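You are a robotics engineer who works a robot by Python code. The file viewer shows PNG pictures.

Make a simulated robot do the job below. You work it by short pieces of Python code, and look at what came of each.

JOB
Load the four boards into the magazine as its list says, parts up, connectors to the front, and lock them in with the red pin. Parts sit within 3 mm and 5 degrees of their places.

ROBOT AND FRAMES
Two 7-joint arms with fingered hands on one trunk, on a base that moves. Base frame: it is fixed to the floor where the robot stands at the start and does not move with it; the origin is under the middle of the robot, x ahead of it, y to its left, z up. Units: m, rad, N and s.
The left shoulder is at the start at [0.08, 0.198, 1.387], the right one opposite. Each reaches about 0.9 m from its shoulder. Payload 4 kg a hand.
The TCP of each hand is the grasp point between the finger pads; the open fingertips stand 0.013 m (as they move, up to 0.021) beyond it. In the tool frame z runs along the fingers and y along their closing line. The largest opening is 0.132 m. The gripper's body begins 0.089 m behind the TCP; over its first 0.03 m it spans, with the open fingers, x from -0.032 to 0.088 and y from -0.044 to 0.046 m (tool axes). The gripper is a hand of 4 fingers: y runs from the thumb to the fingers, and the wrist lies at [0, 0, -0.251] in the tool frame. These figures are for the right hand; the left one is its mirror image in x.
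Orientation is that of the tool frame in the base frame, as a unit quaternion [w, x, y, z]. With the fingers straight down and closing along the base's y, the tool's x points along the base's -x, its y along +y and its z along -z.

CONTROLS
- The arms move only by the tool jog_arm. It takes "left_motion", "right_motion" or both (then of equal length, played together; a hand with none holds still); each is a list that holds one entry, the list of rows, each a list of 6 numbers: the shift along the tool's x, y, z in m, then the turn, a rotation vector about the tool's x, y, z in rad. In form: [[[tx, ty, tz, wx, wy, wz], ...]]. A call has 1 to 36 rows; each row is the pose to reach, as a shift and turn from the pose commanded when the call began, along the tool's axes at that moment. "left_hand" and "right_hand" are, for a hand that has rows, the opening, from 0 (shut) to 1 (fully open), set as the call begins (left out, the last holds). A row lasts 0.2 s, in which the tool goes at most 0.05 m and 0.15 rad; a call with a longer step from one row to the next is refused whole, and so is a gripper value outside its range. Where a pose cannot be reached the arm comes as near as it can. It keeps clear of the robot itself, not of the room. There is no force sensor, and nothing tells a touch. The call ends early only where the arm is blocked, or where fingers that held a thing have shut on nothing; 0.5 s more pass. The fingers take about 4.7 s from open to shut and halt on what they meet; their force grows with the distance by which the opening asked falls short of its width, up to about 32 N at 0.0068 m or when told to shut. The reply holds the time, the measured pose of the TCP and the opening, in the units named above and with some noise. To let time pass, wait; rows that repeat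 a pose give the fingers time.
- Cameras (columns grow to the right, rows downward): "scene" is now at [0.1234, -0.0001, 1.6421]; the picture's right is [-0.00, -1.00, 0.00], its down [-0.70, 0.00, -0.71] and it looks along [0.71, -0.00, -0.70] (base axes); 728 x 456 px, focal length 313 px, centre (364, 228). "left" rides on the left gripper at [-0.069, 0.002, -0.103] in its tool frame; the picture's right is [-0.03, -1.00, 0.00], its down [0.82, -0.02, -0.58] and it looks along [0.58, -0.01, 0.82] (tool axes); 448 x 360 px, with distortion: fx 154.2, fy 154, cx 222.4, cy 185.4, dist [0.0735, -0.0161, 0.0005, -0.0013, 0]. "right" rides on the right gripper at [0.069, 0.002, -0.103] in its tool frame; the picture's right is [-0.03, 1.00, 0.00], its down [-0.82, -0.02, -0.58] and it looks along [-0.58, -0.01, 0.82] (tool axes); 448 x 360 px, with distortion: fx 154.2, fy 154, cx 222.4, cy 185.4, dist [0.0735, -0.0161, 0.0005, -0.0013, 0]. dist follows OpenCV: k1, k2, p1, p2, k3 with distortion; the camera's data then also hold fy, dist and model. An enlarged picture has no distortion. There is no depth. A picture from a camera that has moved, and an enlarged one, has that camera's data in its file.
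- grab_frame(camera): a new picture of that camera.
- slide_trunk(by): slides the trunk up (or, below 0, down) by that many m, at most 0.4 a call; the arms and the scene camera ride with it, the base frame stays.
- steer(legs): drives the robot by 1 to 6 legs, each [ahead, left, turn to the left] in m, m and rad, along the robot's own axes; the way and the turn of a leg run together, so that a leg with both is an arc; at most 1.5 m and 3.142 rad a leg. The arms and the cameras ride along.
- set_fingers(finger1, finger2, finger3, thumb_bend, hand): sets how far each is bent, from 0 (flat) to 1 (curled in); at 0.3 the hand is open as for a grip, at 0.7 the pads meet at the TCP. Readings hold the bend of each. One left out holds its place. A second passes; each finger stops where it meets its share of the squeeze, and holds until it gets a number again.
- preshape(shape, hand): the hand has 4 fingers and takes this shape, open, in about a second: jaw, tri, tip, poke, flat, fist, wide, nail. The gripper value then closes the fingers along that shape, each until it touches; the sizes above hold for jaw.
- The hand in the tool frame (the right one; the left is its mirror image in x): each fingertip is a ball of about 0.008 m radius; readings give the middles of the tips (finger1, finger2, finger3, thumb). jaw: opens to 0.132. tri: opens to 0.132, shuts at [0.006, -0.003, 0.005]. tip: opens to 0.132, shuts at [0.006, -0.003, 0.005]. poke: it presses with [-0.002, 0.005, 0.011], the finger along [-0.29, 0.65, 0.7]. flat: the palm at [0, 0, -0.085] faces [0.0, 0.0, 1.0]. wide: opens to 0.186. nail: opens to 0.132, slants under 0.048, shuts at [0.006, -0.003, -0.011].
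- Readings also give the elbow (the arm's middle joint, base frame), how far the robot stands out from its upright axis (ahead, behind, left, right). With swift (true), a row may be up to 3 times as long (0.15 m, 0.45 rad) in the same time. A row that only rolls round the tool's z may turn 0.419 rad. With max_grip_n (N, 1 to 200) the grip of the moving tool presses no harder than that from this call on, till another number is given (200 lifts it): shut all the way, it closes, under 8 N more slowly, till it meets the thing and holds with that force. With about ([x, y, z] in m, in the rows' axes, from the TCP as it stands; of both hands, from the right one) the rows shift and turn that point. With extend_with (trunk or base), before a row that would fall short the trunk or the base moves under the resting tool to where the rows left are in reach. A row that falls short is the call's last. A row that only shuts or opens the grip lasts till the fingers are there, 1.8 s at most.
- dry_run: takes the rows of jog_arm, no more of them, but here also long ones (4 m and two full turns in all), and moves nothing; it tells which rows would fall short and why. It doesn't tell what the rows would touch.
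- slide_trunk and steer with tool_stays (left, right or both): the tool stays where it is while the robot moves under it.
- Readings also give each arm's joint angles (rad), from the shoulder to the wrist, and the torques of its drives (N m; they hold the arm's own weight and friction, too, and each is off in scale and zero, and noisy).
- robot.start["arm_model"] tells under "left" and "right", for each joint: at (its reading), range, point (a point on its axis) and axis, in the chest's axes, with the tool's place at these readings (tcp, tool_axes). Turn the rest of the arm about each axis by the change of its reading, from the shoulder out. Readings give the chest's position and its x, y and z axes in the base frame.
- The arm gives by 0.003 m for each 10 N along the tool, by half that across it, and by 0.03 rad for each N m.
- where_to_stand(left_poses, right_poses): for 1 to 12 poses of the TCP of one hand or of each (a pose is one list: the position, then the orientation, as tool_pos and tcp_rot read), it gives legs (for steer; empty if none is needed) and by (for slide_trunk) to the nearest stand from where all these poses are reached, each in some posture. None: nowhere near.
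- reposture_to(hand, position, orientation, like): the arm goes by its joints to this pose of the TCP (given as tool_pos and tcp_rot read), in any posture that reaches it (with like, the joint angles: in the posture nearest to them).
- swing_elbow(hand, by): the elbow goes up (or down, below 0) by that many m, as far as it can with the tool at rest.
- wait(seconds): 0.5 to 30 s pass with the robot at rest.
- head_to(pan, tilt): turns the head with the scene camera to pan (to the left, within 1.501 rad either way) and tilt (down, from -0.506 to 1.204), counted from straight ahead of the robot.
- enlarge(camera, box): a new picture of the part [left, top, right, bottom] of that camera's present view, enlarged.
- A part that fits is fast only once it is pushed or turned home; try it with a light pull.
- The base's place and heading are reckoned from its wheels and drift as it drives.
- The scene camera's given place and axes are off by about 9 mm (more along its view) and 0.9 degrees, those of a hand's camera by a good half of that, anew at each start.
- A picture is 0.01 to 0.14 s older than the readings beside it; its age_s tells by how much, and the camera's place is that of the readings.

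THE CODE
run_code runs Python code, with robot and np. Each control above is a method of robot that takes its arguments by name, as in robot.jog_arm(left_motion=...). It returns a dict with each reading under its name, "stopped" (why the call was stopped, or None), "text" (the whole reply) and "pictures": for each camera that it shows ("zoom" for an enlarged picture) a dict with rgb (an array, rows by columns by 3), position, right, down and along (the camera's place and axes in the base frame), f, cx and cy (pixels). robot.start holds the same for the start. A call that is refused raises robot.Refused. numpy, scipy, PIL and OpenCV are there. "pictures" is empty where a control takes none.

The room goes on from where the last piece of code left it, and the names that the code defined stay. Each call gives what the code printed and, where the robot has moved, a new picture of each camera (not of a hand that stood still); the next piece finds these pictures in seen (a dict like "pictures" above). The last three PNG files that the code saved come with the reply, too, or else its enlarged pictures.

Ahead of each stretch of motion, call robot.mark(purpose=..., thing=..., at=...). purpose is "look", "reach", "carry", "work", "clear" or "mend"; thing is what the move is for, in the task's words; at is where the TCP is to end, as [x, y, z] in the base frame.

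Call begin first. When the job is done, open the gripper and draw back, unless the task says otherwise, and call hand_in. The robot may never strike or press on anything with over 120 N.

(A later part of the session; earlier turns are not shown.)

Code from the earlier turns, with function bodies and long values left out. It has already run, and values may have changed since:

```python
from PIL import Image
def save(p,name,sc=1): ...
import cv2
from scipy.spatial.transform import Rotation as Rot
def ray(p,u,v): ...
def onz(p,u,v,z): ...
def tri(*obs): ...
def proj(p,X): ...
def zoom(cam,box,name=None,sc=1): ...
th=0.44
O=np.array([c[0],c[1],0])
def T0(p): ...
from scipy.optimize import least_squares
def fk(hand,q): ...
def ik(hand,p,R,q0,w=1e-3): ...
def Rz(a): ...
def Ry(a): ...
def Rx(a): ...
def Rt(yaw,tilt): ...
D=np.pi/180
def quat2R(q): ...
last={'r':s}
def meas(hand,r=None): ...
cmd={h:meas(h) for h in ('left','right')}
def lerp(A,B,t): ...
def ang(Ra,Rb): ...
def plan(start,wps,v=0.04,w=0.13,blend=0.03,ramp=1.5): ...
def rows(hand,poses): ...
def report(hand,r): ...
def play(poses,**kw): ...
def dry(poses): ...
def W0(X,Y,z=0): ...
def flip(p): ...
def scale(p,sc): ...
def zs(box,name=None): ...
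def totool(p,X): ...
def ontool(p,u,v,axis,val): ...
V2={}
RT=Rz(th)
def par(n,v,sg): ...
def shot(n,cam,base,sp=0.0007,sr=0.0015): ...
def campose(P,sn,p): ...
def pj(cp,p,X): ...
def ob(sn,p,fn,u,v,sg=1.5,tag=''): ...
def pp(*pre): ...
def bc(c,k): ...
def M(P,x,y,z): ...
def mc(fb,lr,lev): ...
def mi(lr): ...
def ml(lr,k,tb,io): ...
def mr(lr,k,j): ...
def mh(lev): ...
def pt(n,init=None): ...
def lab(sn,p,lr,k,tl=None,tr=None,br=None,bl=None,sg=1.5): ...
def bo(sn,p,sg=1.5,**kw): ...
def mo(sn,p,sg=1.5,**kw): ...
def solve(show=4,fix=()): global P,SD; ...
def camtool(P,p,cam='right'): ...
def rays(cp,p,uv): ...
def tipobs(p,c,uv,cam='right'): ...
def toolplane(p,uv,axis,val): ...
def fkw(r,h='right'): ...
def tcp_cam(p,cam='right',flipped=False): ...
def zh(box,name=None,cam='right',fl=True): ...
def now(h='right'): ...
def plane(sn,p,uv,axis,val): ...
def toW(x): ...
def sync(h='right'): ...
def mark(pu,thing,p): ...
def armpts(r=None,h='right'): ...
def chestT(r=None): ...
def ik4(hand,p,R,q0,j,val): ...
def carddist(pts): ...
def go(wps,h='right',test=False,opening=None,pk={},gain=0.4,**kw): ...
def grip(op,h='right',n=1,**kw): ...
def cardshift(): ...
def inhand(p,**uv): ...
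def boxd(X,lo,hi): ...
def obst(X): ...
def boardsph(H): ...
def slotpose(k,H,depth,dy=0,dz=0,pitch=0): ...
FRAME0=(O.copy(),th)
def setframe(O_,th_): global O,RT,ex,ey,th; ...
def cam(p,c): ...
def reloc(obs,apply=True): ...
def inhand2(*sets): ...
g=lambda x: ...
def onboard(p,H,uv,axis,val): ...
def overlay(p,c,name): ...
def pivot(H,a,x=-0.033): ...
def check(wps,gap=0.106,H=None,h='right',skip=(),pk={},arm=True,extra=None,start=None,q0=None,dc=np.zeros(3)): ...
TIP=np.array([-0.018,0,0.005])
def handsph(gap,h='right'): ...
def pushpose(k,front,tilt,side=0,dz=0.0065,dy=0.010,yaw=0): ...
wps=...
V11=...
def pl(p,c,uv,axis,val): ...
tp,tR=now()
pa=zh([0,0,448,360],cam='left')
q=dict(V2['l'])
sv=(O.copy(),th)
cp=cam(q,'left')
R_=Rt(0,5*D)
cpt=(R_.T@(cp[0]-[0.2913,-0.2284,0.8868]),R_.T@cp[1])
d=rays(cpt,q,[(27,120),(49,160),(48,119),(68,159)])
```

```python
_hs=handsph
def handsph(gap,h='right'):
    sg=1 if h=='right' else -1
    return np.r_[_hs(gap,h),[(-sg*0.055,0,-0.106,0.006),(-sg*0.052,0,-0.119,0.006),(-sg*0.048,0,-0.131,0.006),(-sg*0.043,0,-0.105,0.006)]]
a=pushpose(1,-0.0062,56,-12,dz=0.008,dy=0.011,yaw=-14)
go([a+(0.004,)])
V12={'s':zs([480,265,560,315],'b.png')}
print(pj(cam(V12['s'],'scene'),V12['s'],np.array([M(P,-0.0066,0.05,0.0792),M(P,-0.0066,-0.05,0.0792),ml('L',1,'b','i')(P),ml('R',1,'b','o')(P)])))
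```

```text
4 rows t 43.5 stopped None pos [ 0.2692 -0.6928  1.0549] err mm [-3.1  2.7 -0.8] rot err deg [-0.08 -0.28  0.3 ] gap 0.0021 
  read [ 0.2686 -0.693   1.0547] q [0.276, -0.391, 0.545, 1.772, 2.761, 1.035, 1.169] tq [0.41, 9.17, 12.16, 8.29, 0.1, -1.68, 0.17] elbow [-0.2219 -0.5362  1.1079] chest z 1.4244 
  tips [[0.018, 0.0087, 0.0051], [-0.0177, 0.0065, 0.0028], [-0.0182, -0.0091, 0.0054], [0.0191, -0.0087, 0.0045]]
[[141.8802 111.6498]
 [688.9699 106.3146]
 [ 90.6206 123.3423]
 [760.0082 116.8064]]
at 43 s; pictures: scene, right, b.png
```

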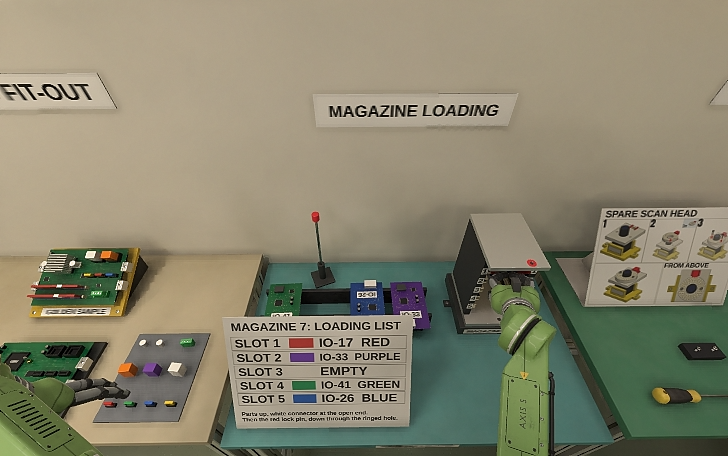

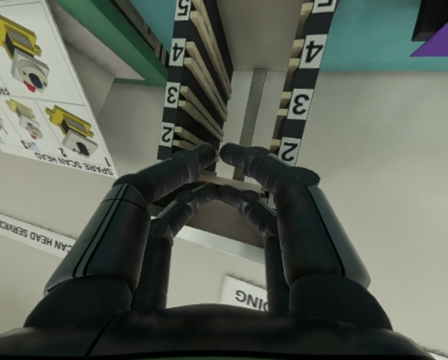

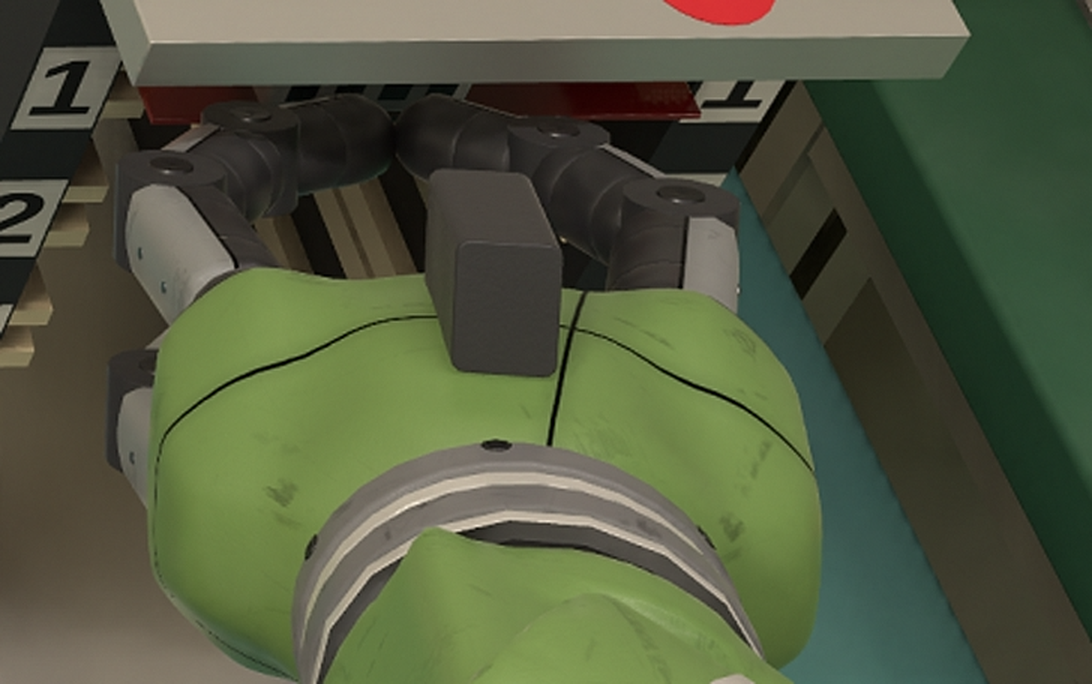

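```python
def rel(p,c,refs,uv,z):
    e=np.mean([np.array(u)-pj(cam(p,c),p,X) for X,u in refs],0);print('offset',e.round(1),[(np.array(u)-pj(cam(p,c),p,X)-e).round(1) for X,u in refs]);print(pl(p,c,np.array(uv)-e,2,z)*1000)
rel(V11['s2'],'scene',[(ml('L',1,'b','i')(P),(97,132)),(ml('L',1,'b','o')(P),(13,134)),(ml('R',1,'b','o')(P),(769,125)),(mc(*'FLT')(P),(155,47)),(mc(*'FRT')(P),(975,40))],[(152,141),(703,135)],0.080)
rel(V12['s'],'scene',[(ml('L',1,'b','i')(P),(94,128)),(ml('L',1,'b','o')(P),(10,130)),(ml('R',1,'b','o')(P),(762,121)),(mc(*'FLT')(P),(152,42)),(mc(*'FRT')(P),(969,34))],[(151,122),(699,116)],0.080)
p=zh([225,165,290,217],'a.png');overlay(p,'right','a.png')
im=np.array(Image.open('a.png')).astype(float);Image.fromarray((255*(im/255)**0.5).astype(np.uint8)).save('a.png')
V12['h2']=zh([215,50,305,122],'b.png');overlay(V12['h2'],'right','b.png')
```

```text
offset [2.3 4.1] [array([1.6, 0.3]), array([-1.6,  1.5]), array([ 2.3, -0. ]), array([ 0.5, -1.4]), array([-2.9, -0.4])]
[[-11.9466  50.8764  80.    ]
 [-11.8014 -49.0204  80.    ]]
offset [1.3 4. ] [array([2.1, 0.7]), array([-1.3,  1.9]), array([0.7, 0.2]), array([ 1.2, -1.3]), array([-2.6, -1.4])]
[[ -8.7239  49.4533  80.    ]
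 [ -8.5607 -50.4897  80.    ]]
at 43 s; pictures: a.png, b.png
```

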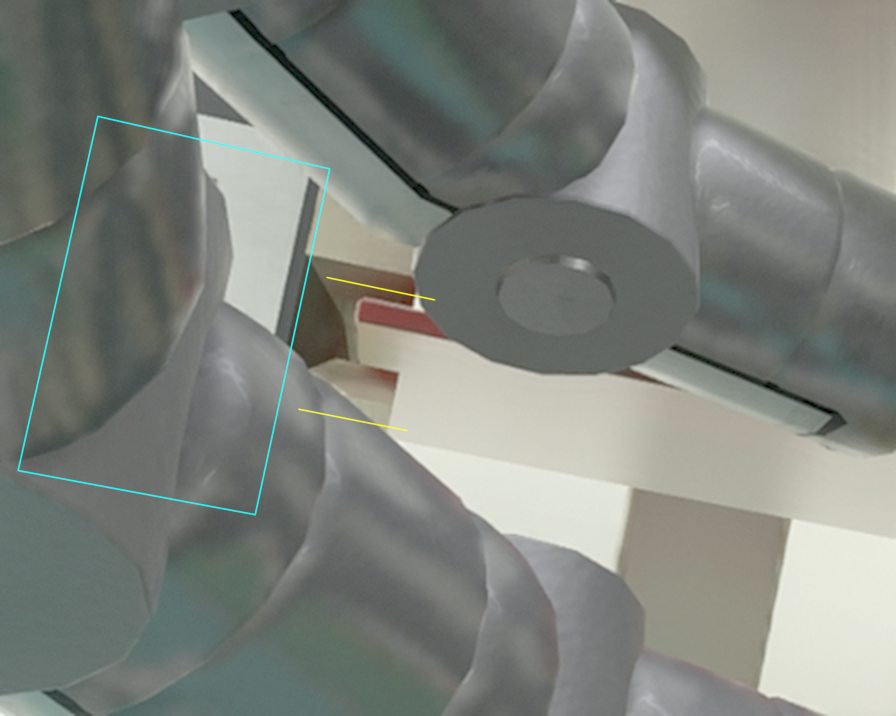

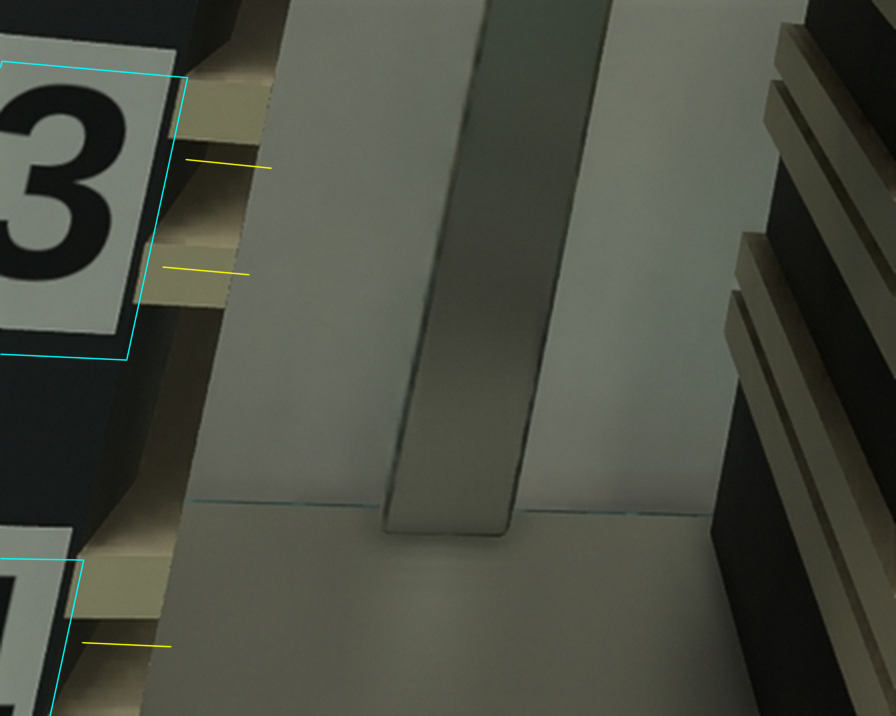

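```python
cmd['right']=toW(a)
a=pushpose(1,-0.0028,56,-12,dz=0.0075,dy=0.011,yaw=-14)
go([a+(0.003,)],gain=0)
V13={'s':zs([480,265,560,315],'b.png')}
p=zh([225,165,290,217]);Image.fromarray((255*(p['rgb']/255)**0.5).astype(np.uint8)).save('a.png')
```

```text
3 rows t 44.6 stopped None pos [ 0.267  -0.6928  1.0544] err mm [-8.7  2.6 -0.8] rot err deg [-0.12 -0.47  0.32] gap 0.0019 
  read [ 0.2686 -0.6926  1.0546] q [0.272, -0.387, 0.543, 1.768, 2.756, 1.031, 1.176] tq [-1.35, 10.72, 12.78, 8.22, 0.48, -2.0, 0.15] elbow [-0.2192 -0.536   1.1085] chest z 1.424 
  tips [[0.018, 0.0087, 0.0051], [-0.0187, 0.0054, 0.0036], [-0.018, -0.01, 0.0047], [0.0191, -0.0087, 0.0045]]
at 45 s; pictures: scene, b.png, a.png
```

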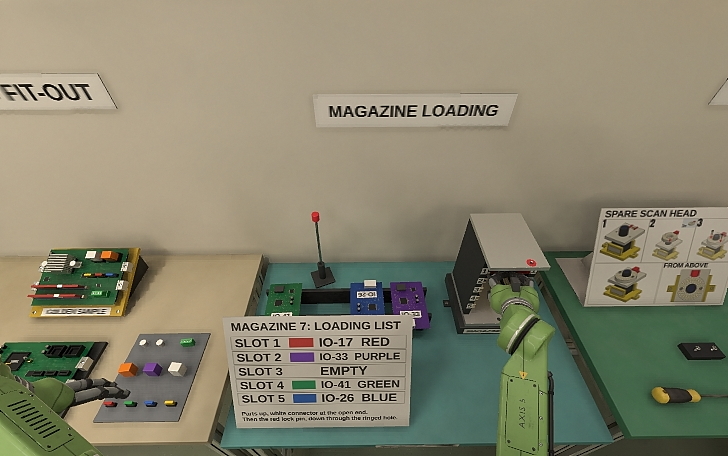

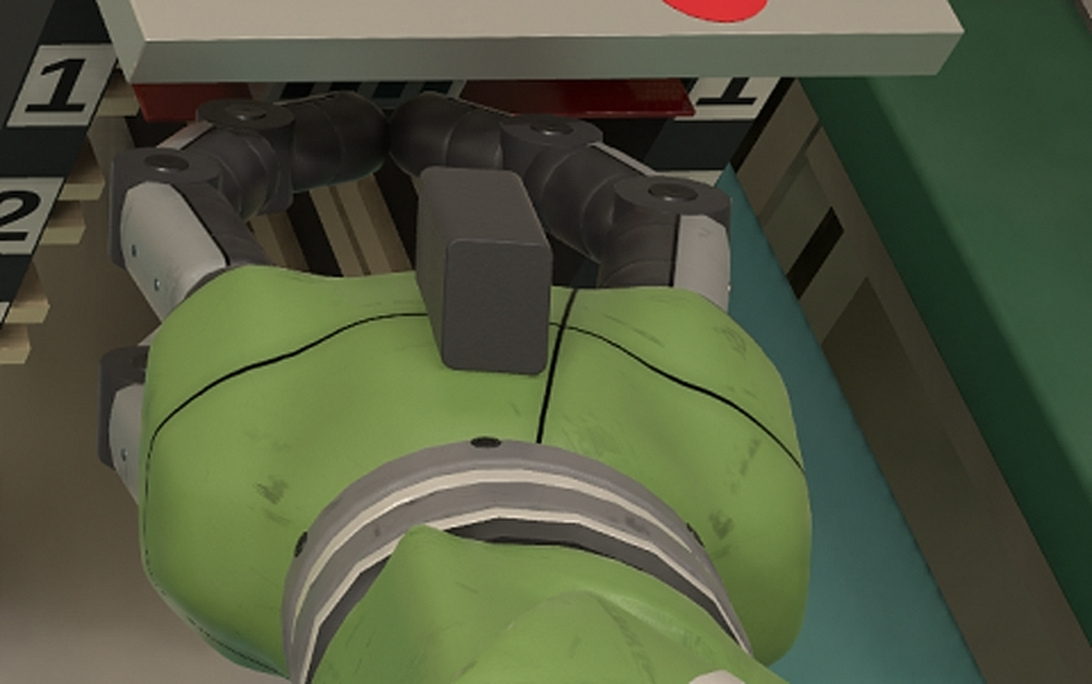

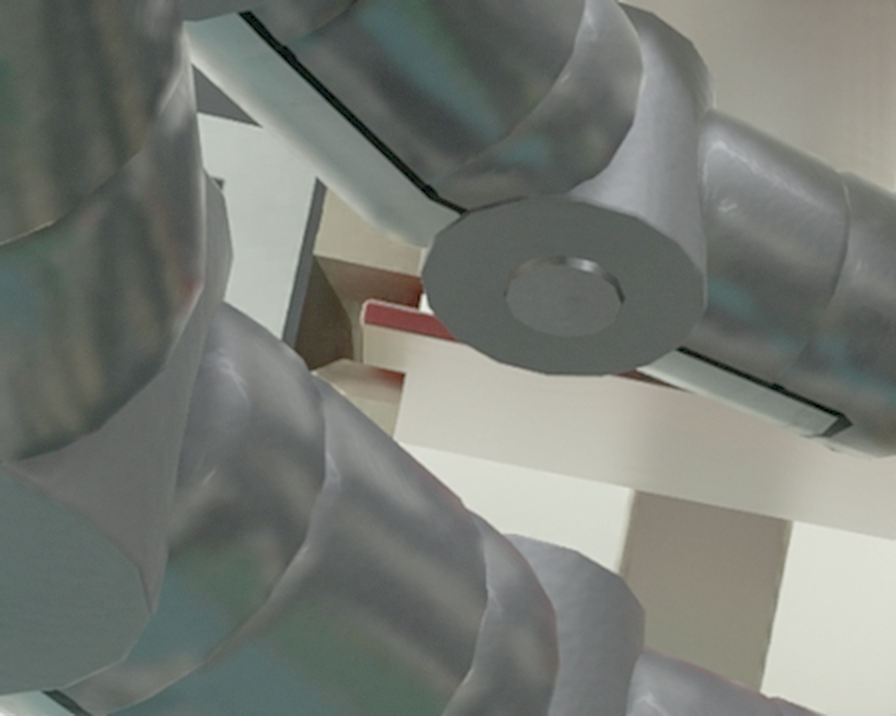

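```python
LOADED=[1];_ob=obst
def obst(X):
    o=_ob(X);mx,my,mz=P['Mx'],P['My'],P['Mz']
    for k in LOADED:
        z=mz+(3-k)*0.04
        o[f'b{k}']=np.minimum(boxd(X,(mx-0.009,my-0.05,z-0.0015),(mx+0.15,my+0.05,z+0.0015)),boxd(X,(mx-0.009,my-0.007,z),(mx+0.02,my+0.031,z+0.015)))
    return o
def now(h='right'):
    """mean of the camera's place, the tool reading and the arm model"""
    a=tcp_cam(robot.grab_frame(camera=h)['pictures'][h],h);p,R=lerp(a,meas(h),0.4);return T0(p),RT.T@R
def railx(y): return 0.2922+(-0.227-y)*0.0035
def grasp(c,tilt,dz=-0.0035):
    x=railx(P['B'+c+'y']);return np.array([x,P['B'+c+'y']+(x-P['B'+c+'x'])*P['B'+c+'h'],P['Bz']+dz]),Rt(P['B'+c+'h'],tilt*D)
gp,Rg=grasp('p',7);print(gp)
wps=[(a[0]+[-0.05,0.008,0.004],a[1],0.025,0.02),((0.215,-0.60,1.05),Rx(-4*D)@Rt(-4*D,30*D),None,0.04),((0.245,-0.545,1.02),Rt(0,15*D),None,0.03),((0.315,-0.50,0.985),Rg,0.03,0.03),((0.318,gp[1],0.95),Rg,0.025,0.02),((0.298,gp[1],0.905),Rg,0.018)]
check(wps,gap=0.1,skip=('b1',));check(wps[:2],gap=0.03);go(wps,test=True)
check([(gp,Rg)],start=wps[-1][:2],q0=check(wps,gap=0.06))
```

```text
[ 0.2931 -0.4781  0.866 ]
clearances {'hand-top': (0.0067, 1), 'hand-wallL': (-0.008, 1), 'hand-wallR': (0.0217, 1), 'hand-rack': (0.0055, 17)} of 17 
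  q end [-0.11  0.27  0.48  0.9   2.54  1.86  1.08] min [-0.11 -0.52  0.48  0.88  2.37  1.05  0.78] max [0.28 0.31 0.91 1.89 2.76 2.2  1.17] ikerr 0.0
clearances {'hand-top': (0.0056, 1), 'hand-wallL': (0.0087, 1), 'hand-b1': (-0.0067, 1)} of 8 
  q end [ 0.13 -0.43  0.88  1.67  2.48  1.94  0.85] min [ 0.13 -0.51  0.55  1.67  2.48  1.05  0.85] max [ 0.28 -0.38  0.88  1.89  2.76  1.94  1.17] ikerr 0.0
17 rows: every row is in reach

clearances {'hand-top': (0.0056, 1), 'hand-wallL': (-0.0004, 1), 'hand-wallR': (0.0289, 1), 'hand-b1': (-0.0097, 1), 'hand-rack': (0.0055, 17)} of 17 
  q end [-0.11  0.27  0.48  0.9   2.54  1.86  1.08] min [-0.11 -0.52  0.48  0.88  2.37  1.05  0.78] max [0.28 0.31 0.91 1.89 2.76 2.2  1.17] ikerr 0.0
clearances {'hand-rack': (-0.0335, 3), 'arm-card': (0.0198, 3)} of 3 
  q end [-0.11  0.29  0.4   0.86  2.61  1.72  1.14] min [-0.11  0.27  0.4   0.86  2.56  1.72  1.09] max [-0.11  0.29  0.47  0.89  2.61  1.83  1.14] ikerr 0.0
at 45 s; pictures: scene
```

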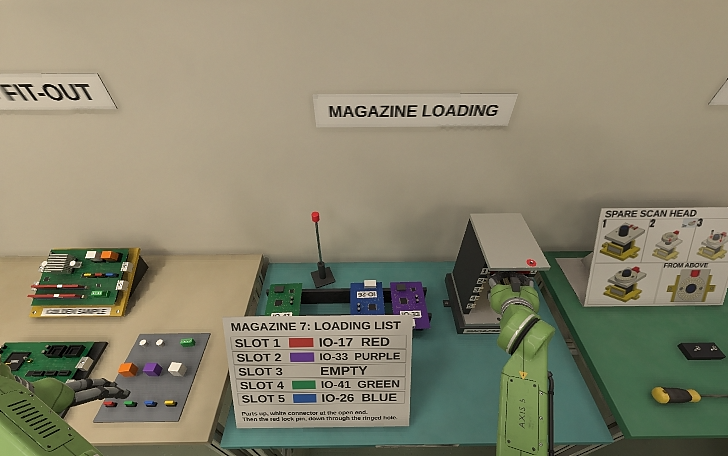

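```python
mark('reach','purple board',gp)
go(wps,opening=0.826,max_grip_n=10)
V14={'h':zh([115,70,335,247],'a.png')}
def boardov(p,c,name,cn='right'):
    im=p['rgb'].copy();cp=cam(p,cn);U=pj(cp,p,np.array([bc(c,k)(P) for k in('BL','BR','FR','FL')]));print(U.round(1))
    for u in U: cv2.circle(im,(int(u[0]),int(u[1])),9,(0,255,255),1,cv2.LINE_AA)
    Image.fromarray(im).save(name)
boardov(V14['h'],'p','a.png');print(carddist(armpts()))
```

```text
17 rows t 48.9 stopped None pos [ 0.296  -0.4765  0.9055] err mm [-2.   1.6  0.5] rot err deg [-0.25 -0.08  0.11] gap 0.1075 
  read [ 0.2956 -0.4751  0.9055] q [-0.119, 0.244, 0.487, 0.946, 2.522, 1.885, 1.066] tq [0.74, 13.89, 12.89, 6.96, -0.03, 0.1, 0.15] elbow [-0.0415 -0.513   1.1608] chest z 1.4235 
  tips [[0.0179, 0.0624, 0.0054], [-0.0179, 0.0622, 0.0054], [-0.0179, -0.0619, 0.0048], [0.019, -0.0632, 0.0049]]
[[317.6 104.1]
 [603.3 101.8]
 [757.7 607. ]
 [204.  620.5]]
[0.146 0.09  0.102]
at 49 s; pictures: scene, right, a.png
```

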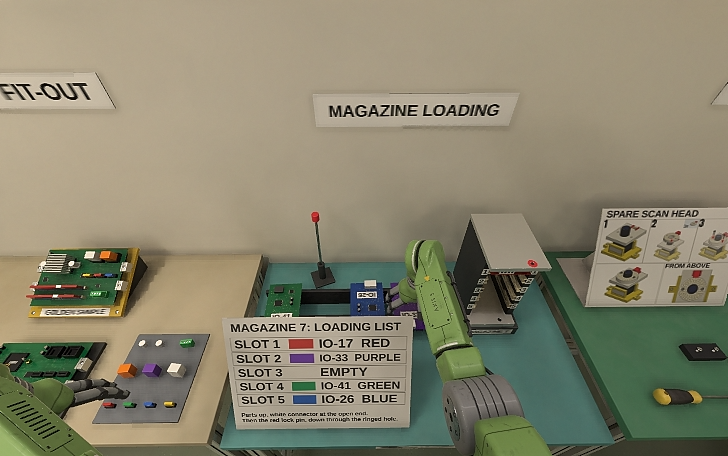

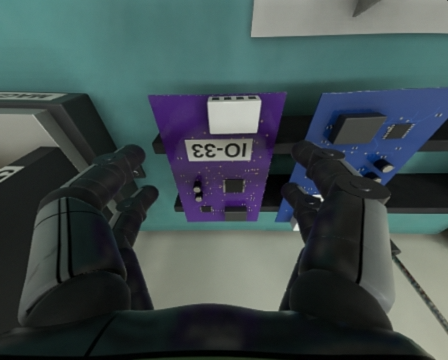

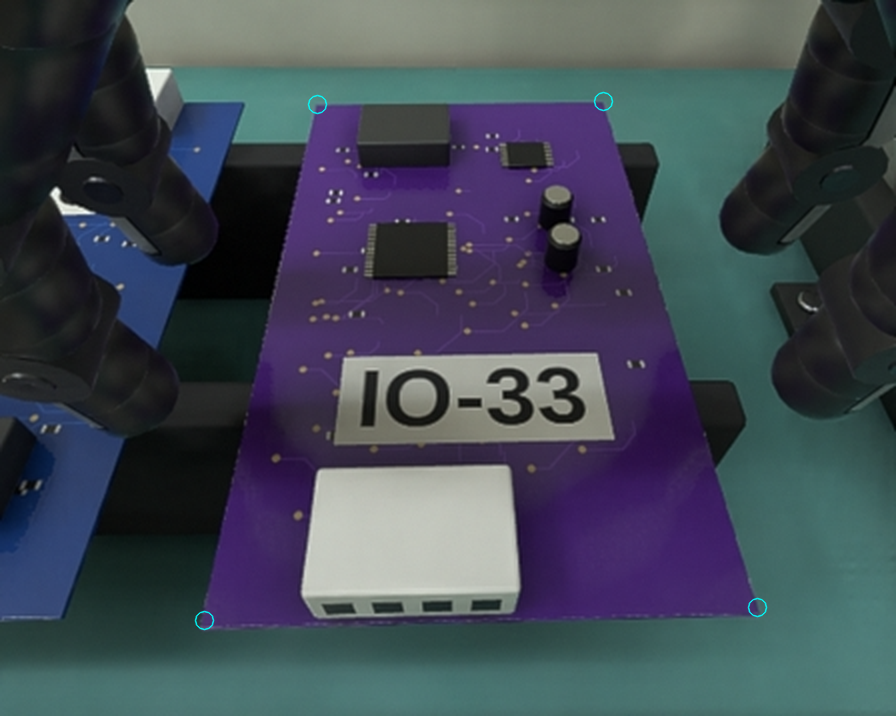

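```python
def fromboard(c,H,g=0.8,rev=False):
    Rb=Rz(P['B'+c+'h']+(np.pi if rev else 0));R=Rb@H[1].T;p=np.array([P['B'+c+'x'],P['B'+c+'y'],P['Bz']])-R@H[0]
    print('tcp from board',p,'cmd',T0(cmd['right'][0]),(Rot.from_matrix(R@now()[1].T).as_rotvec()/D).round(2))
    cmd['right']=(cmd['right'][0]+g*(W0(*p)-cmd['right'][0]),cmd['right'][1]);return p
H=inhand(V14['h'],BL=(316,105),BR=(604,103),FR=(759,615),FL=(201,628))
fromboard('p',H)
go([((gp[0],gp[1],0.886),Rg,0.013),(gp,Rg,0.010)],pk=dict(blend=0.005));print(carddist(armpts()))
V14['h2']=zh([85,75,355,291],'a.png')
if not last['r']['stopped'] and np.abs(now()[0]-gp).max()<0.0035:
    grip(0,max_grip_n=6)
    V14['h3']=zh([85,75,355,291],'b.png')
```

```text
in hand [-0.0264 -0.0004  0.0395] [ 0.36  7.01 -0.08] res [ 0.5 -0.1 -0.4 -0.  -0.  -0.1 -0.1  0.2] 
 world [ 0.3274 -0.4772  0.8696] [ 0.1 -0.1  1.2]
tcp from board [ 0.2975 -0.4774  0.9055] cmd [ 0.2972 -0.4774  0.9052] [-0.11  0.06 -0.05]
6 rows t 50.5 stopped None pos [ 0.2941 -0.4779  0.8651] err mm [ 1.   0.2 -0.9] rot err deg [ 0.19  0.18 -0.02] gap 0.1075 
  read [ 0.2943 -0.4775  0.8651] q [-0.113, 0.281, 0.387, 0.895, 2.601, 1.737, 1.133] tq [1.04, 13.81, 12.11, 7.03, 0.02, -0.05, 0.21] elbow [-0.043  -0.514   1.1551] chest z 1.4235 
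  tips [[0.0179, 0.0624, 0.0054], [-0.0179, 0.0622, 0.0054], [-0.0179, -0.0619, 0.0048], [0.019, -0.0632, 0.0049]]
[0.142 0.064 0.095]
grip t 52.2 None gap 0.0844 [[0.0177, 0.0486, 0.0054], [-0.0172, 0.0502, 0.0043], [-0.0178, -0.0476, 0.0067], [0.0196, -0.0522, 0.0062]] [ 0.294  -0.4779  0.8648]
at 52 s; pictures: scene, right, a.png, b.png
```

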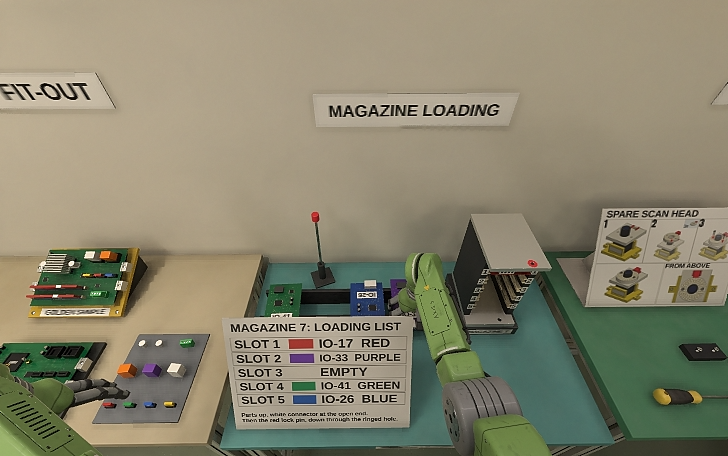

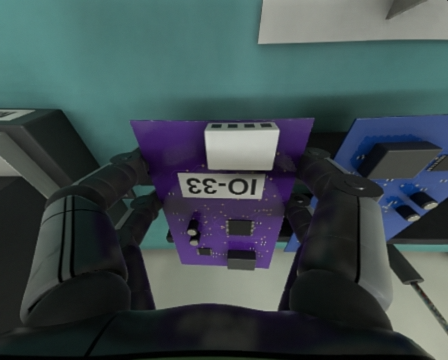

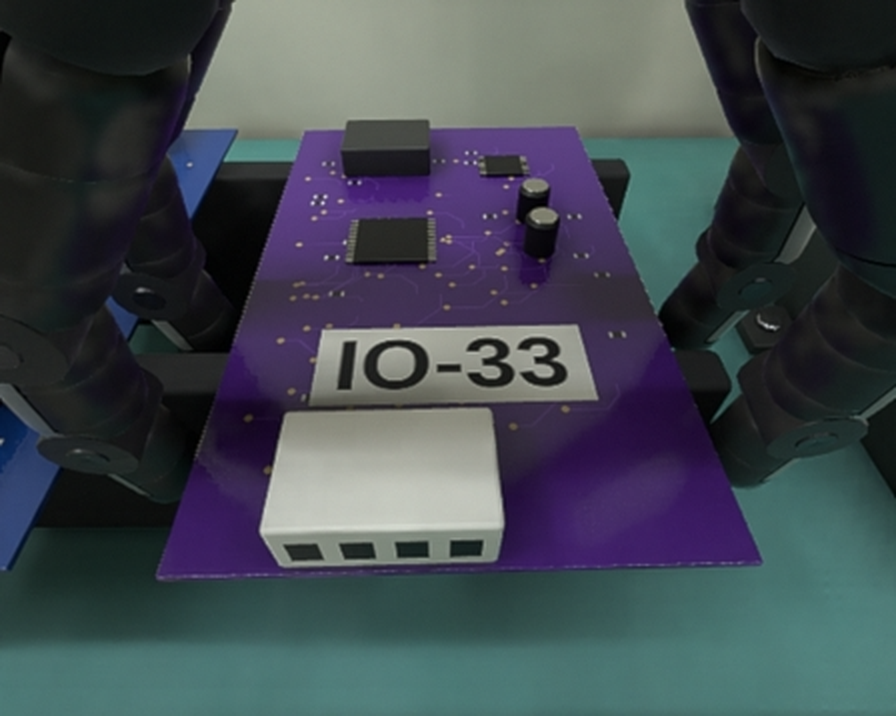

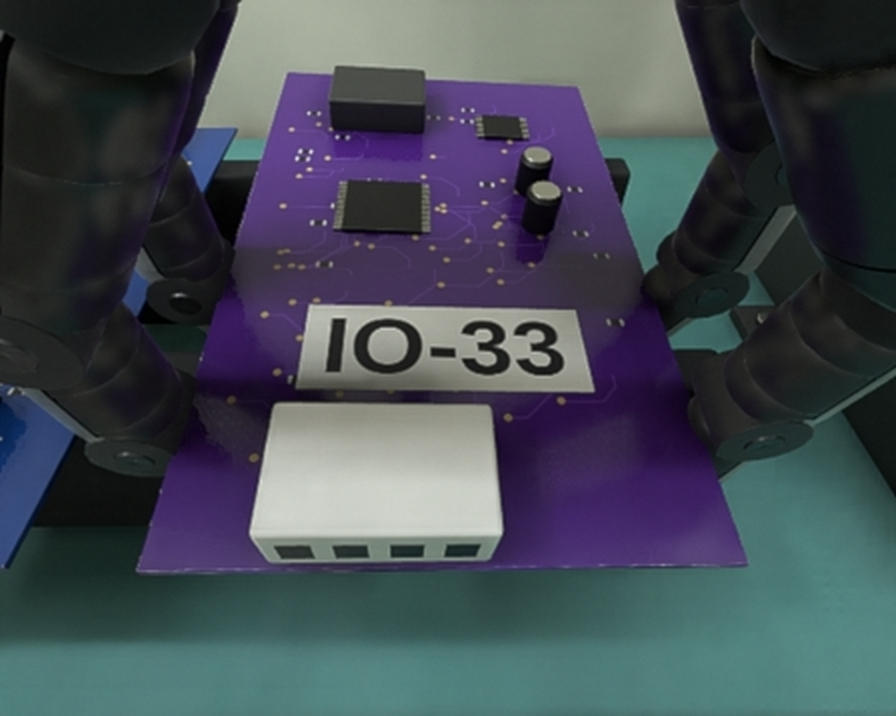

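```python
H=inhand(V14['h2'],BL=(305,130),BR=(575,127),FR=(763,563),FL=(157,577))
H=inhand(V14['h3'],BL=(288,73),BR=(577,87),FR=(748,564),FL=(137,571))
pre=slotpose(2,H,-0.016);p0=T0(cmd['right'][0]);print(pre)
Rm=lerp((p0,Rg),pre,0.5)[1]
wps=[((p0[0],p0[1],0.905),Rg,0.016,0.015),((0.30,-0.50,0.945),Rg,0.028,0.02),((0.265,-0.543,0.985),Rm,0.032,0.025),((0.15,-0.56,1.0),Rm,0.034,0.03),((0.145,-0.67,1.008),pre[1],0.034,0.03),(pre[0],pre[1],0.02)]
check(wps,H=H,gap=0.09);go(wps,test=True)
check([slotpose(2,H,0.044)],start=pre,gap=0.09)
p=zh([85,75,355,291],'b.png')
```

```text
in hand [-0.0346  0.0005 -0.0006] [0.02 6.83 0.04] res [ 0.  -0.2  0.5  0.3 -0.1 -0.4 -0.1  0.4] 
 world [ 0.3282 -0.4769  0.8699] [ 0.14 -0.02  1.23]
in hand [-0.0353  0.0022 -0.0098] [3.32 1.05 0.17] res [-0.4  0.   0.7  0.2 -0.1 -0.3 -0.   0.1] 
 world [ 0.3278 -0.4753  0.8788] [ 3.49 -5.76  1.57]
(array([ 0.1701, -0.71  ,  1.0108]), array([[-0.9998,  0.0033,  0.0183],
       [ 0.0023,  0.9983, -0.0579],
       [-0.0184, -0.0579, -0.9982]]))
clearances {'hand-rack': (-0.032, 1), 'board-rack': (-0.0118, 1), 'arm-card': (0.0219, 1), 'board-wallL': (0.0164, 17), 'board-wallR': (0.0163, 17)} of 17 
  q end [ 0.4  -0.21  1.11  1.05  2.14  2.46  0.21] min [-0.11 -0.44  0.4   0.9   2.11  1.76  0.21] max [0.4  0.27 1.16 1.32 2.59 2.5  1.13] ikerr 0.0
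17 rows: every row is in reach

clearances {'hand-top': (-0.0002, 3)} of 3 
  q end [0.35 0.02 1.07 0.77 2.25 2.3  0.38] min [ 0.35 -0.21  1.07  0.77  2.22  2.3   0.3 ] max [0.39 0.02 1.21 0.89 2.25 2.35 0.38] ikerr 0.0
at 52 s; pictures: scene, b.png
```

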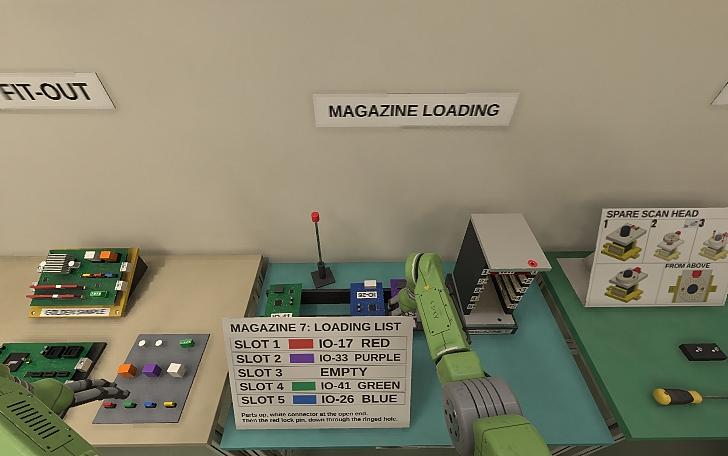

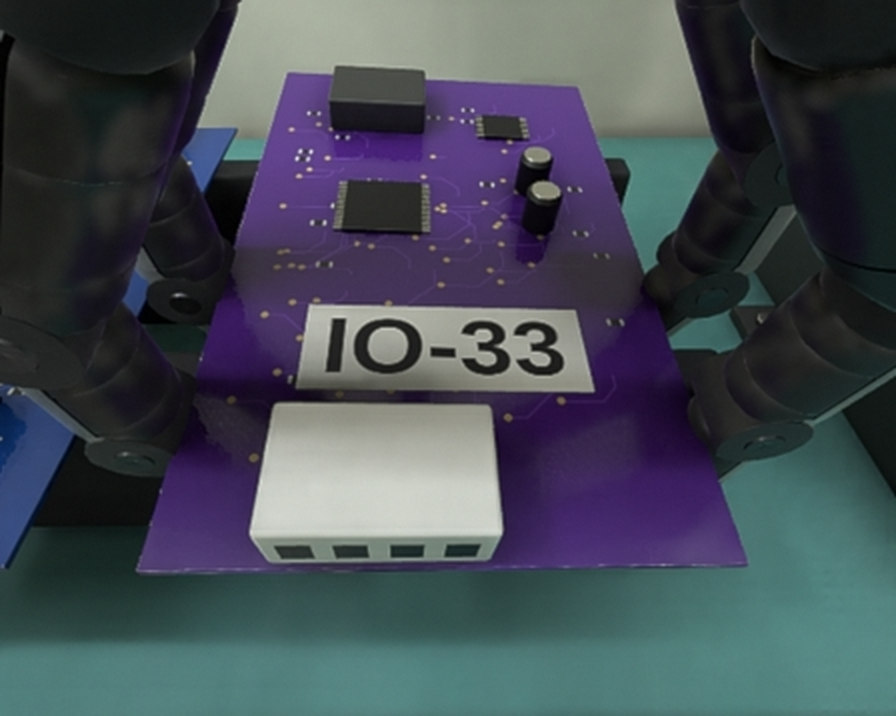

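```python
mark('carry','purple board',slotpose(2,H,0.045)[0])
go(wps,max_grip_n=8)
V15={'h':zh([85,75,355,291],'a.png'),'h2':zh([140,195,310,331],'b.png')};overlay(V15['h2'],'right','b.png')
```

```text
17 rows t 56.9 stopped None pos [ 0.1704 -0.7099  1.0098] err mm [ 0.3  0.1 -0.9] rot err deg [-0.1  -0.04 -0.08] gap 0.0821 
  read [ 0.1707 -0.7089  1.0097] q [0.396, -0.204, 1.063, 1.094, 2.136, 2.463, 0.209] tq [0.4, 11.18, 13.16, 6.85, -0.03, -0.01, 0.19] elbow [-0.1102 -0.5802  1.1817] chest z 1.4282 
  tips [[0.0178, 0.0474, 0.0045], [-0.0184, 0.0488, 0.0054], [-0.0177, -0.0471, 0.0048], [0.019, -0.0512, 0.0049]]
at 57 s; pictures: scene, right, a.png, b.png
```

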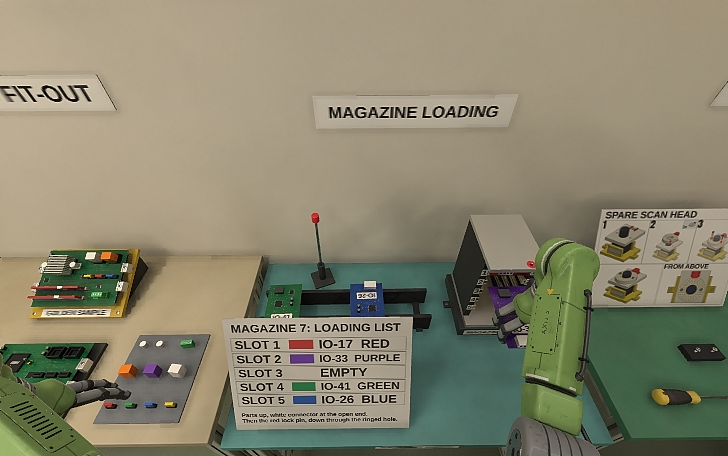

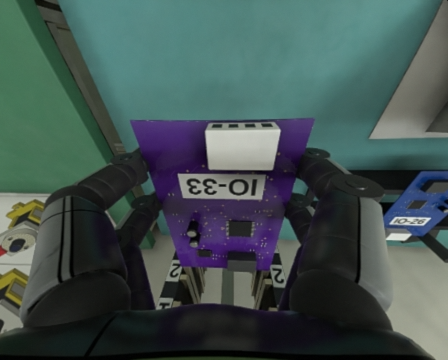

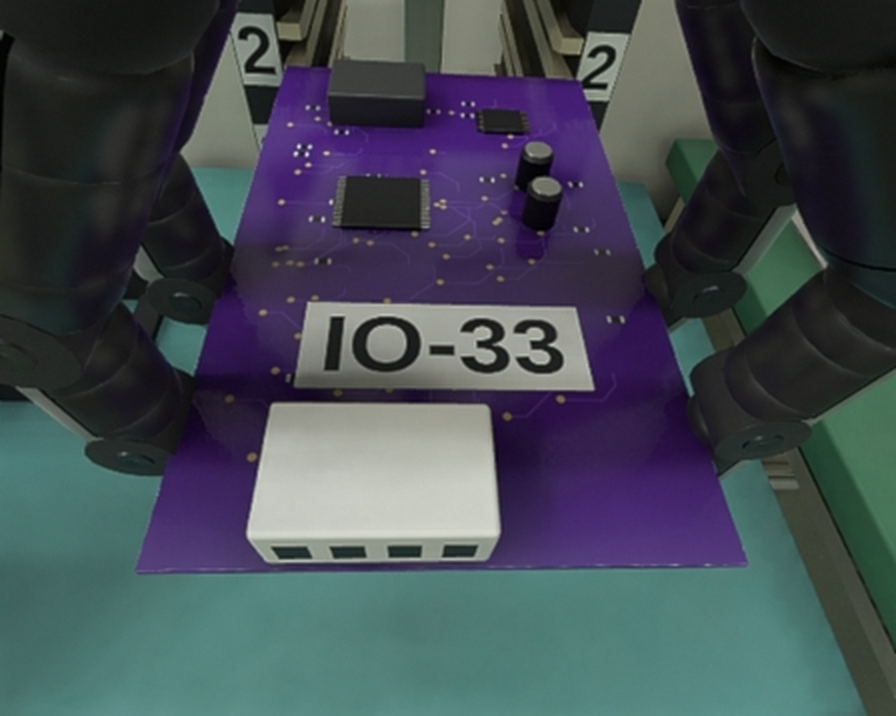

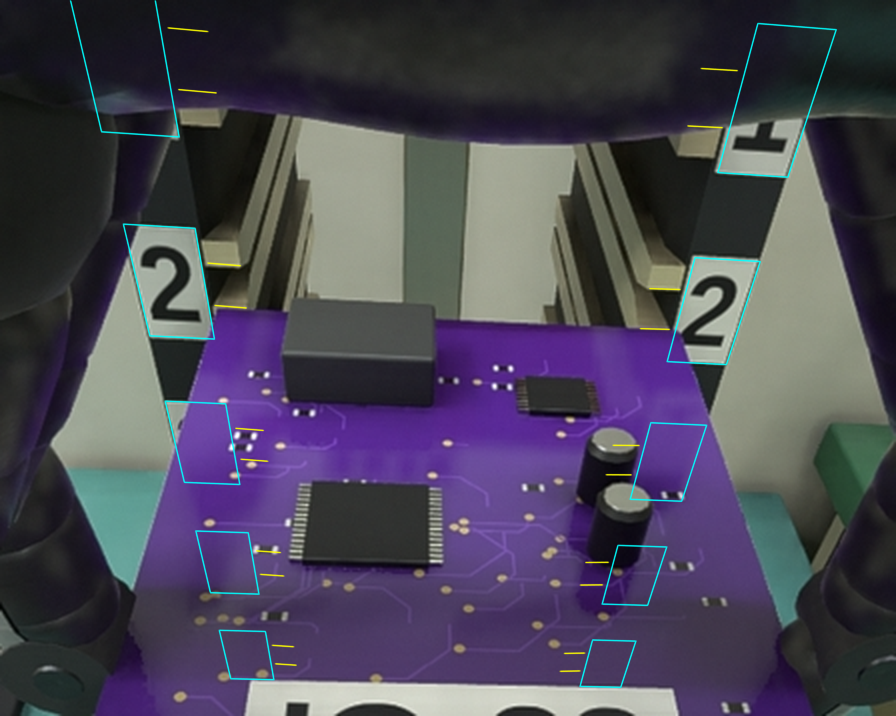

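```python
H=inhand2((V15['h2'],dict(BL=(219,309),BR=(680,330))),(V15['h'],dict(FR=(747,564),FL=(135,571))))
cmd['right']=lerp(cmd['right'],V15['h']['tcp'],0.7)
a=slotpose(2,H,-0.003,dz=-0.0002);b=slotpose(2,H,0.024,dz=-0.0002);c=slotpose(2,pivot(H,8*D,-0.035),0.050,dz=-0.0002)
wps=[a+(0.008,),b+(0.010,),c+(0.008,)]
check(wps,gap=0.09,pk=dict(blend=0.004,w=0.06))
```

```text
in hand [-0.0353  0.0022 -0.0111] [ 2.91  0.15 -0.09] res [-0.7  0.2  0.2 -0.   0.2  0.6  0.3 -0.7] 
 world [ 0.2053 -0.7077  1.0215] [-0.58 -0.92 -0.31]
   BL [-15.7  49.1  42.1]
   BR [-16.2 -50.9  43.1]
   FR [-176.2  -50.    40.5]
   FL [-175.7   50.    39.5]
   lBL [-119.9   30.2   40.6]
   lBR [-119.4  -30.7   41.2]
   lFR [-141.9  -30.1   40.9]
   lFL [-141.8   30.    40.3]
clearances {'hand-top': (0.0018, 7)} of 10 
  q end [0.37 0.   0.86 1.08 2.33 2.26 0.39] min [ 0.37 -0.19  0.86  0.97  2.14  2.26  0.21] max [0.4  0.   1.05 1.08 2.33 2.46 0.39] ikerr 0.0
at 57 s; pictures: none, as the robot has not moved
```

```python
b=slotpose(2,H,0.015,dz=-0.0002);b2=slotpose(2,pivot(H,7*D,-0.035),0.028,dz=-0.0002);c=slotpose(2,pivot(H,10*D,-0.035),0.052,dz=-0.0002)
wps=[a+(0.008,),b+(0.009,),b2+(0.008,),c+(0.009,)];pk=dict(blend=0.003,w=0.06)
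check(wps,gap=0.09,pk=pk)
mark('carry','purple board',c[0])
go(wps,pk=pk,max_grip_n=6)
V16={'h':zh([85,75,355,291],'a.png'),'s':zs([450,245,571,345],'c.png')}
```

```text
clearances {'hand-top': (0.0065, 10)} of 10 
  q end [ 0.38 -0.01  0.86  1.11  2.37  2.22  0.42] min [ 0.38 -0.18  0.86  0.99  2.14  2.22  0.21] max [ 0.4  -0.01  1.05  1.12  2.37  2.46  0.42] ikerr 0.0
10 rows t 59.4 stopped None pos [ 0.2401 -0.7091  1.0105] err mm [0.2 1.1 0.6] rot err deg [-0.08  0.32  0.15] gap 0.0843 
  read [ 0.2411 -0.709   1.0102] q [0.372, -0.009, 0.85, 1.122, 2.36, 2.232, 0.41] tq [-0.01, 14.46, 14.76, 8.09, 0.27, -0.25, 0.26] elbow [-0.0816 -0.5899  1.1766] chest z 1.4287 
  tips [[0.0182, 0.0486, 0.0048], [-0.0183, 0.051, 0.0059], [-0.0185, -0.0476, 0.0055], [0.019, -0.0512, 0.0049]]
at 59 s; pictures: scene, right, a.png, c.png
```

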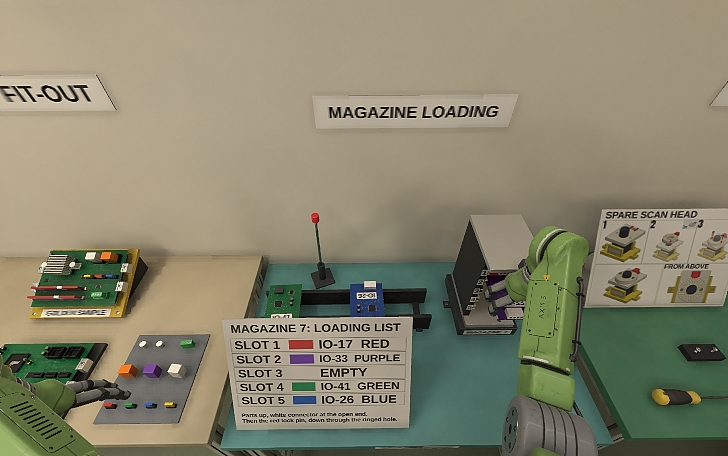

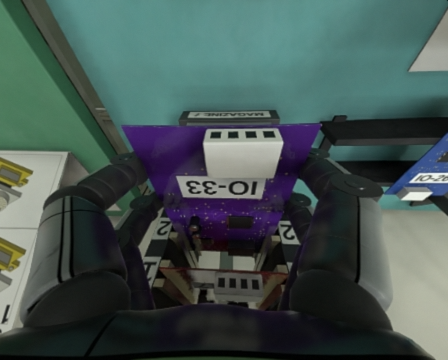

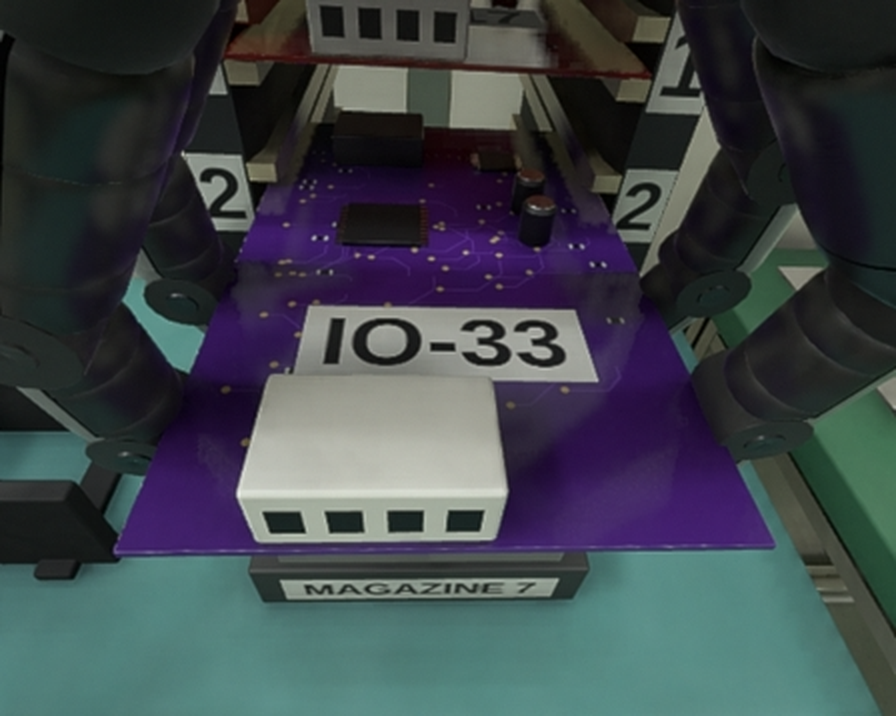

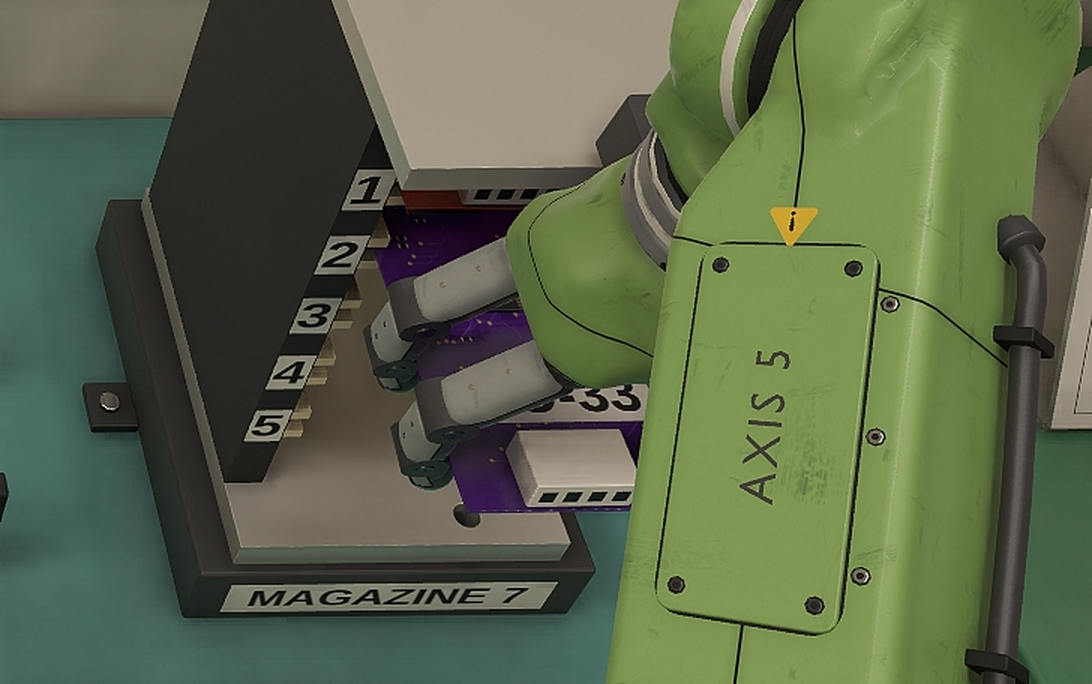

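```python
Hs=inhand2((V16['h'],dict(FR=(776,545),FL=(112,552),lBL=(309,306),lBR=(574,310),lFR=(599,382))))
def pushplan(k,f0,tl,sd,yw,end=-0.008):
    st=pushpose(k,f0-0.016,16,-4,dz=0.003,dy=0.011)
    return st,[pushpose(k,f0,19,-4,dz=0.003,dy=0.011)+(0.008,),pushpose(k,-0.07,19+(tl-19)*0.45,(sd-4)/2,dz=0.0065,dy=0.011,yaw=yw/2)+(0.014,),pushpose(k,-0.025,tl,sd,dz=0.007,dy=0.011,yaw=yw)+(0.013,0.008),pushpose(k,end,tl,sd,dz=0.007,dy=0.011,yaw=yw)+(0.005,)]
for tl,sd,yw in((38,-4,0),(42,-4,-4),(45,-6,-6)):
    st,wps=pushplan(2,-0.108,tl,sd,yw);check([st]+wps,gap=0.003,start=(st[0]+[0.001,0,0],st[1]))
```

```text
in hand [-0.0347  0.0025 -0.0061] [ 3.92 10.2   0.66] res [ 0.8  0.3  0.9 -0.5 -1.9 -0.2  0.9  0.4 -1.3  0.2] 
 world [ 0.2726 -0.7062  1.0225] [0.83 0.37 0.7 ]
   BL [50.7 52.1 42.6]
   BR [ 51.9 -47.9  41.1]
   FR [-108.1  -49.9   42.1]
   FL [-109.3   50.1   43.6]
   lBL [-53.1  31.3  43. ]
   lBR [-51.6 -29.5  42.1]
   lFR [-74.1 -29.4  42.2]
   lFL [-75.1  30.7  43.1]
clearances {'hand-b1': (0.0127, 13), 'hand-top': (0.0185, 13), 'hand-wallL': (0.0173, 13)} of 13 
  q end [ 0.42 -0.19  0.61  1.57  2.86  1.62  0.67] min [ 0.42 -0.4   0.61  1.55  2.42  1.62  0.36] max [ 0.44 -0.19  0.93  1.6   2.86  2.22  0.67] ikerr 0.0
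clearances {'hand-b1': (0.0155, 13), 'hand-wallL': (0.0165, 13), 'hand-top': (0.0253, 13)} of 13 
  q end [ 0.4  -0.06  0.24  1.84  2.86  1.55  0.78] min [ 0.4  -0.4   0.24  1.55  2.42  1.55  0.36] max [ 0.44 -0.06  0.93  1.87  2.86  2.22  0.78] ikerr 0.0
clearances {'hand-b1': (0.0166, 13), 'hand-wallL': (0.0161, 13), 'hand-top': (0.0288, 13)} of 13 
  q end [ 0.38 -0.06  0.16  1.91  2.86  1.44  0.85] min [ 0.38 -0.4   0.16  1.55  2.42  1.44  0.36] max [ 0.44 -0.06  0.93  1.94  2.86  2.22  0.85] ikerr 0.0001
at 59 s; pictures: none, as the robot has not moved
```

```python
st,wps=pushplan(2,-0.109,36,-9,-4,end=-0.007);q=check([st]+wps,gap=0.003,start=(st[0]+[0.001,0,0],st[1]))
def release_and_push(name,st,wps):
    mark('clear',name,now()[0]);grip(0.87,max_grip_n=10)
    p=T0(cmd['right'][0]);R=RT.T@cmd['right'][1]
    back=(np.array([st[0][0]-0.001,p[1]+0.002,st[0][2]-0.006]),lerp((p,R),st,0.4)[1])
    mark('reach',name,st[0])
    r=go([back+(0.03,)])
    if r['stopped']: return
    r=go([st+(0.0012,)],opening=0.02)
    if r['stopped']: return
    zh([60,60,390,324],'a.png')
    return True
if q[4]<2.84 and go([st]+wps,test=True):
    release_and_push('purple board',st,wps)
    p=zs([450,245,571,345],'c.png');print(pj(cam(p,'scene'),p,M(P,-0.109,0.05,0.036)))
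```

```text
clearances {'hand-b1': (0.0117, 13), 'hand-top': (0.0165, 13), 'hand-wallL': (0.0142, 13)} of 13 
  q end [ 0.34 -0.22  0.66  1.55  2.7   1.59  0.79] min [ 0.34 -0.41  0.66  1.55  2.42  1.59  0.35] max [ 0.45 -0.22  0.93  1.61  2.7   2.22  0.79] ikerr 0.0
15 rows: every row is in reach

grip t 60.9 None gap 0.115 [[0.0181, 0.0645, 0.0053], [-0.0181, 0.0663, 0.0047], [-0.0177, -0.0654, 0.0051], [0.0188, -0.0657, 0.0056]] [ 0.2413 -0.7088  1.011 ]
5 rows t 62.4 stopped None pos [ 0.1492 -0.7064  1.0178] err mm [-0.6  1.3  0.7] rot err deg [ 0.37 -0.06 -0.11] gap 0.1151 
  read [ 0.1491 -0.7058  1.0175] q [0.468, -0.384, 0.991, 1.438, 2.347, 2.309, 0.279] tq [-0.04, 8.61, 12.21, 6.48, -0.07, 0.11, 0.14] elbow [-0.1625 -0.5645  1.1536] chest z 1.428 
  tips [[0.0181, 0.0645, 0.0053], [-0.0181, 0.0663, 0.0047], [-0.0177, -0.0654, 0.0051], [0.0188, -0.0657, 0.0056]]
12 rows t 65.2 stopped None pos [ 0.1513 -0.6974  1.0212] err mm [ 0.5 -1.  -1.9] rot err deg [ 0.1  -0.07  0.18] gap 0.0412 
  read [ 0.1519 -0.6962  1.021 ] q [0.456, -0.426, 0.962, 1.534, 2.407, 2.238, 0.33] tq [0.67, 7.52, 11.73, 6.77, 0.04, -0.04, 0.19] elbow [-0.1753 -0.5593  1.1492] chest z 1.428 
  tips [[0.0183, 0.0269, 0.0047], [-0.0189, 0.0265, 0.0042], [-0.0178, -0.0239, 0.0044], [0.0179, -0.0295, 0.0049]]
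[460.3605 517.4807]
at 66 s; pictures: scene, right, a.png, c.png
```

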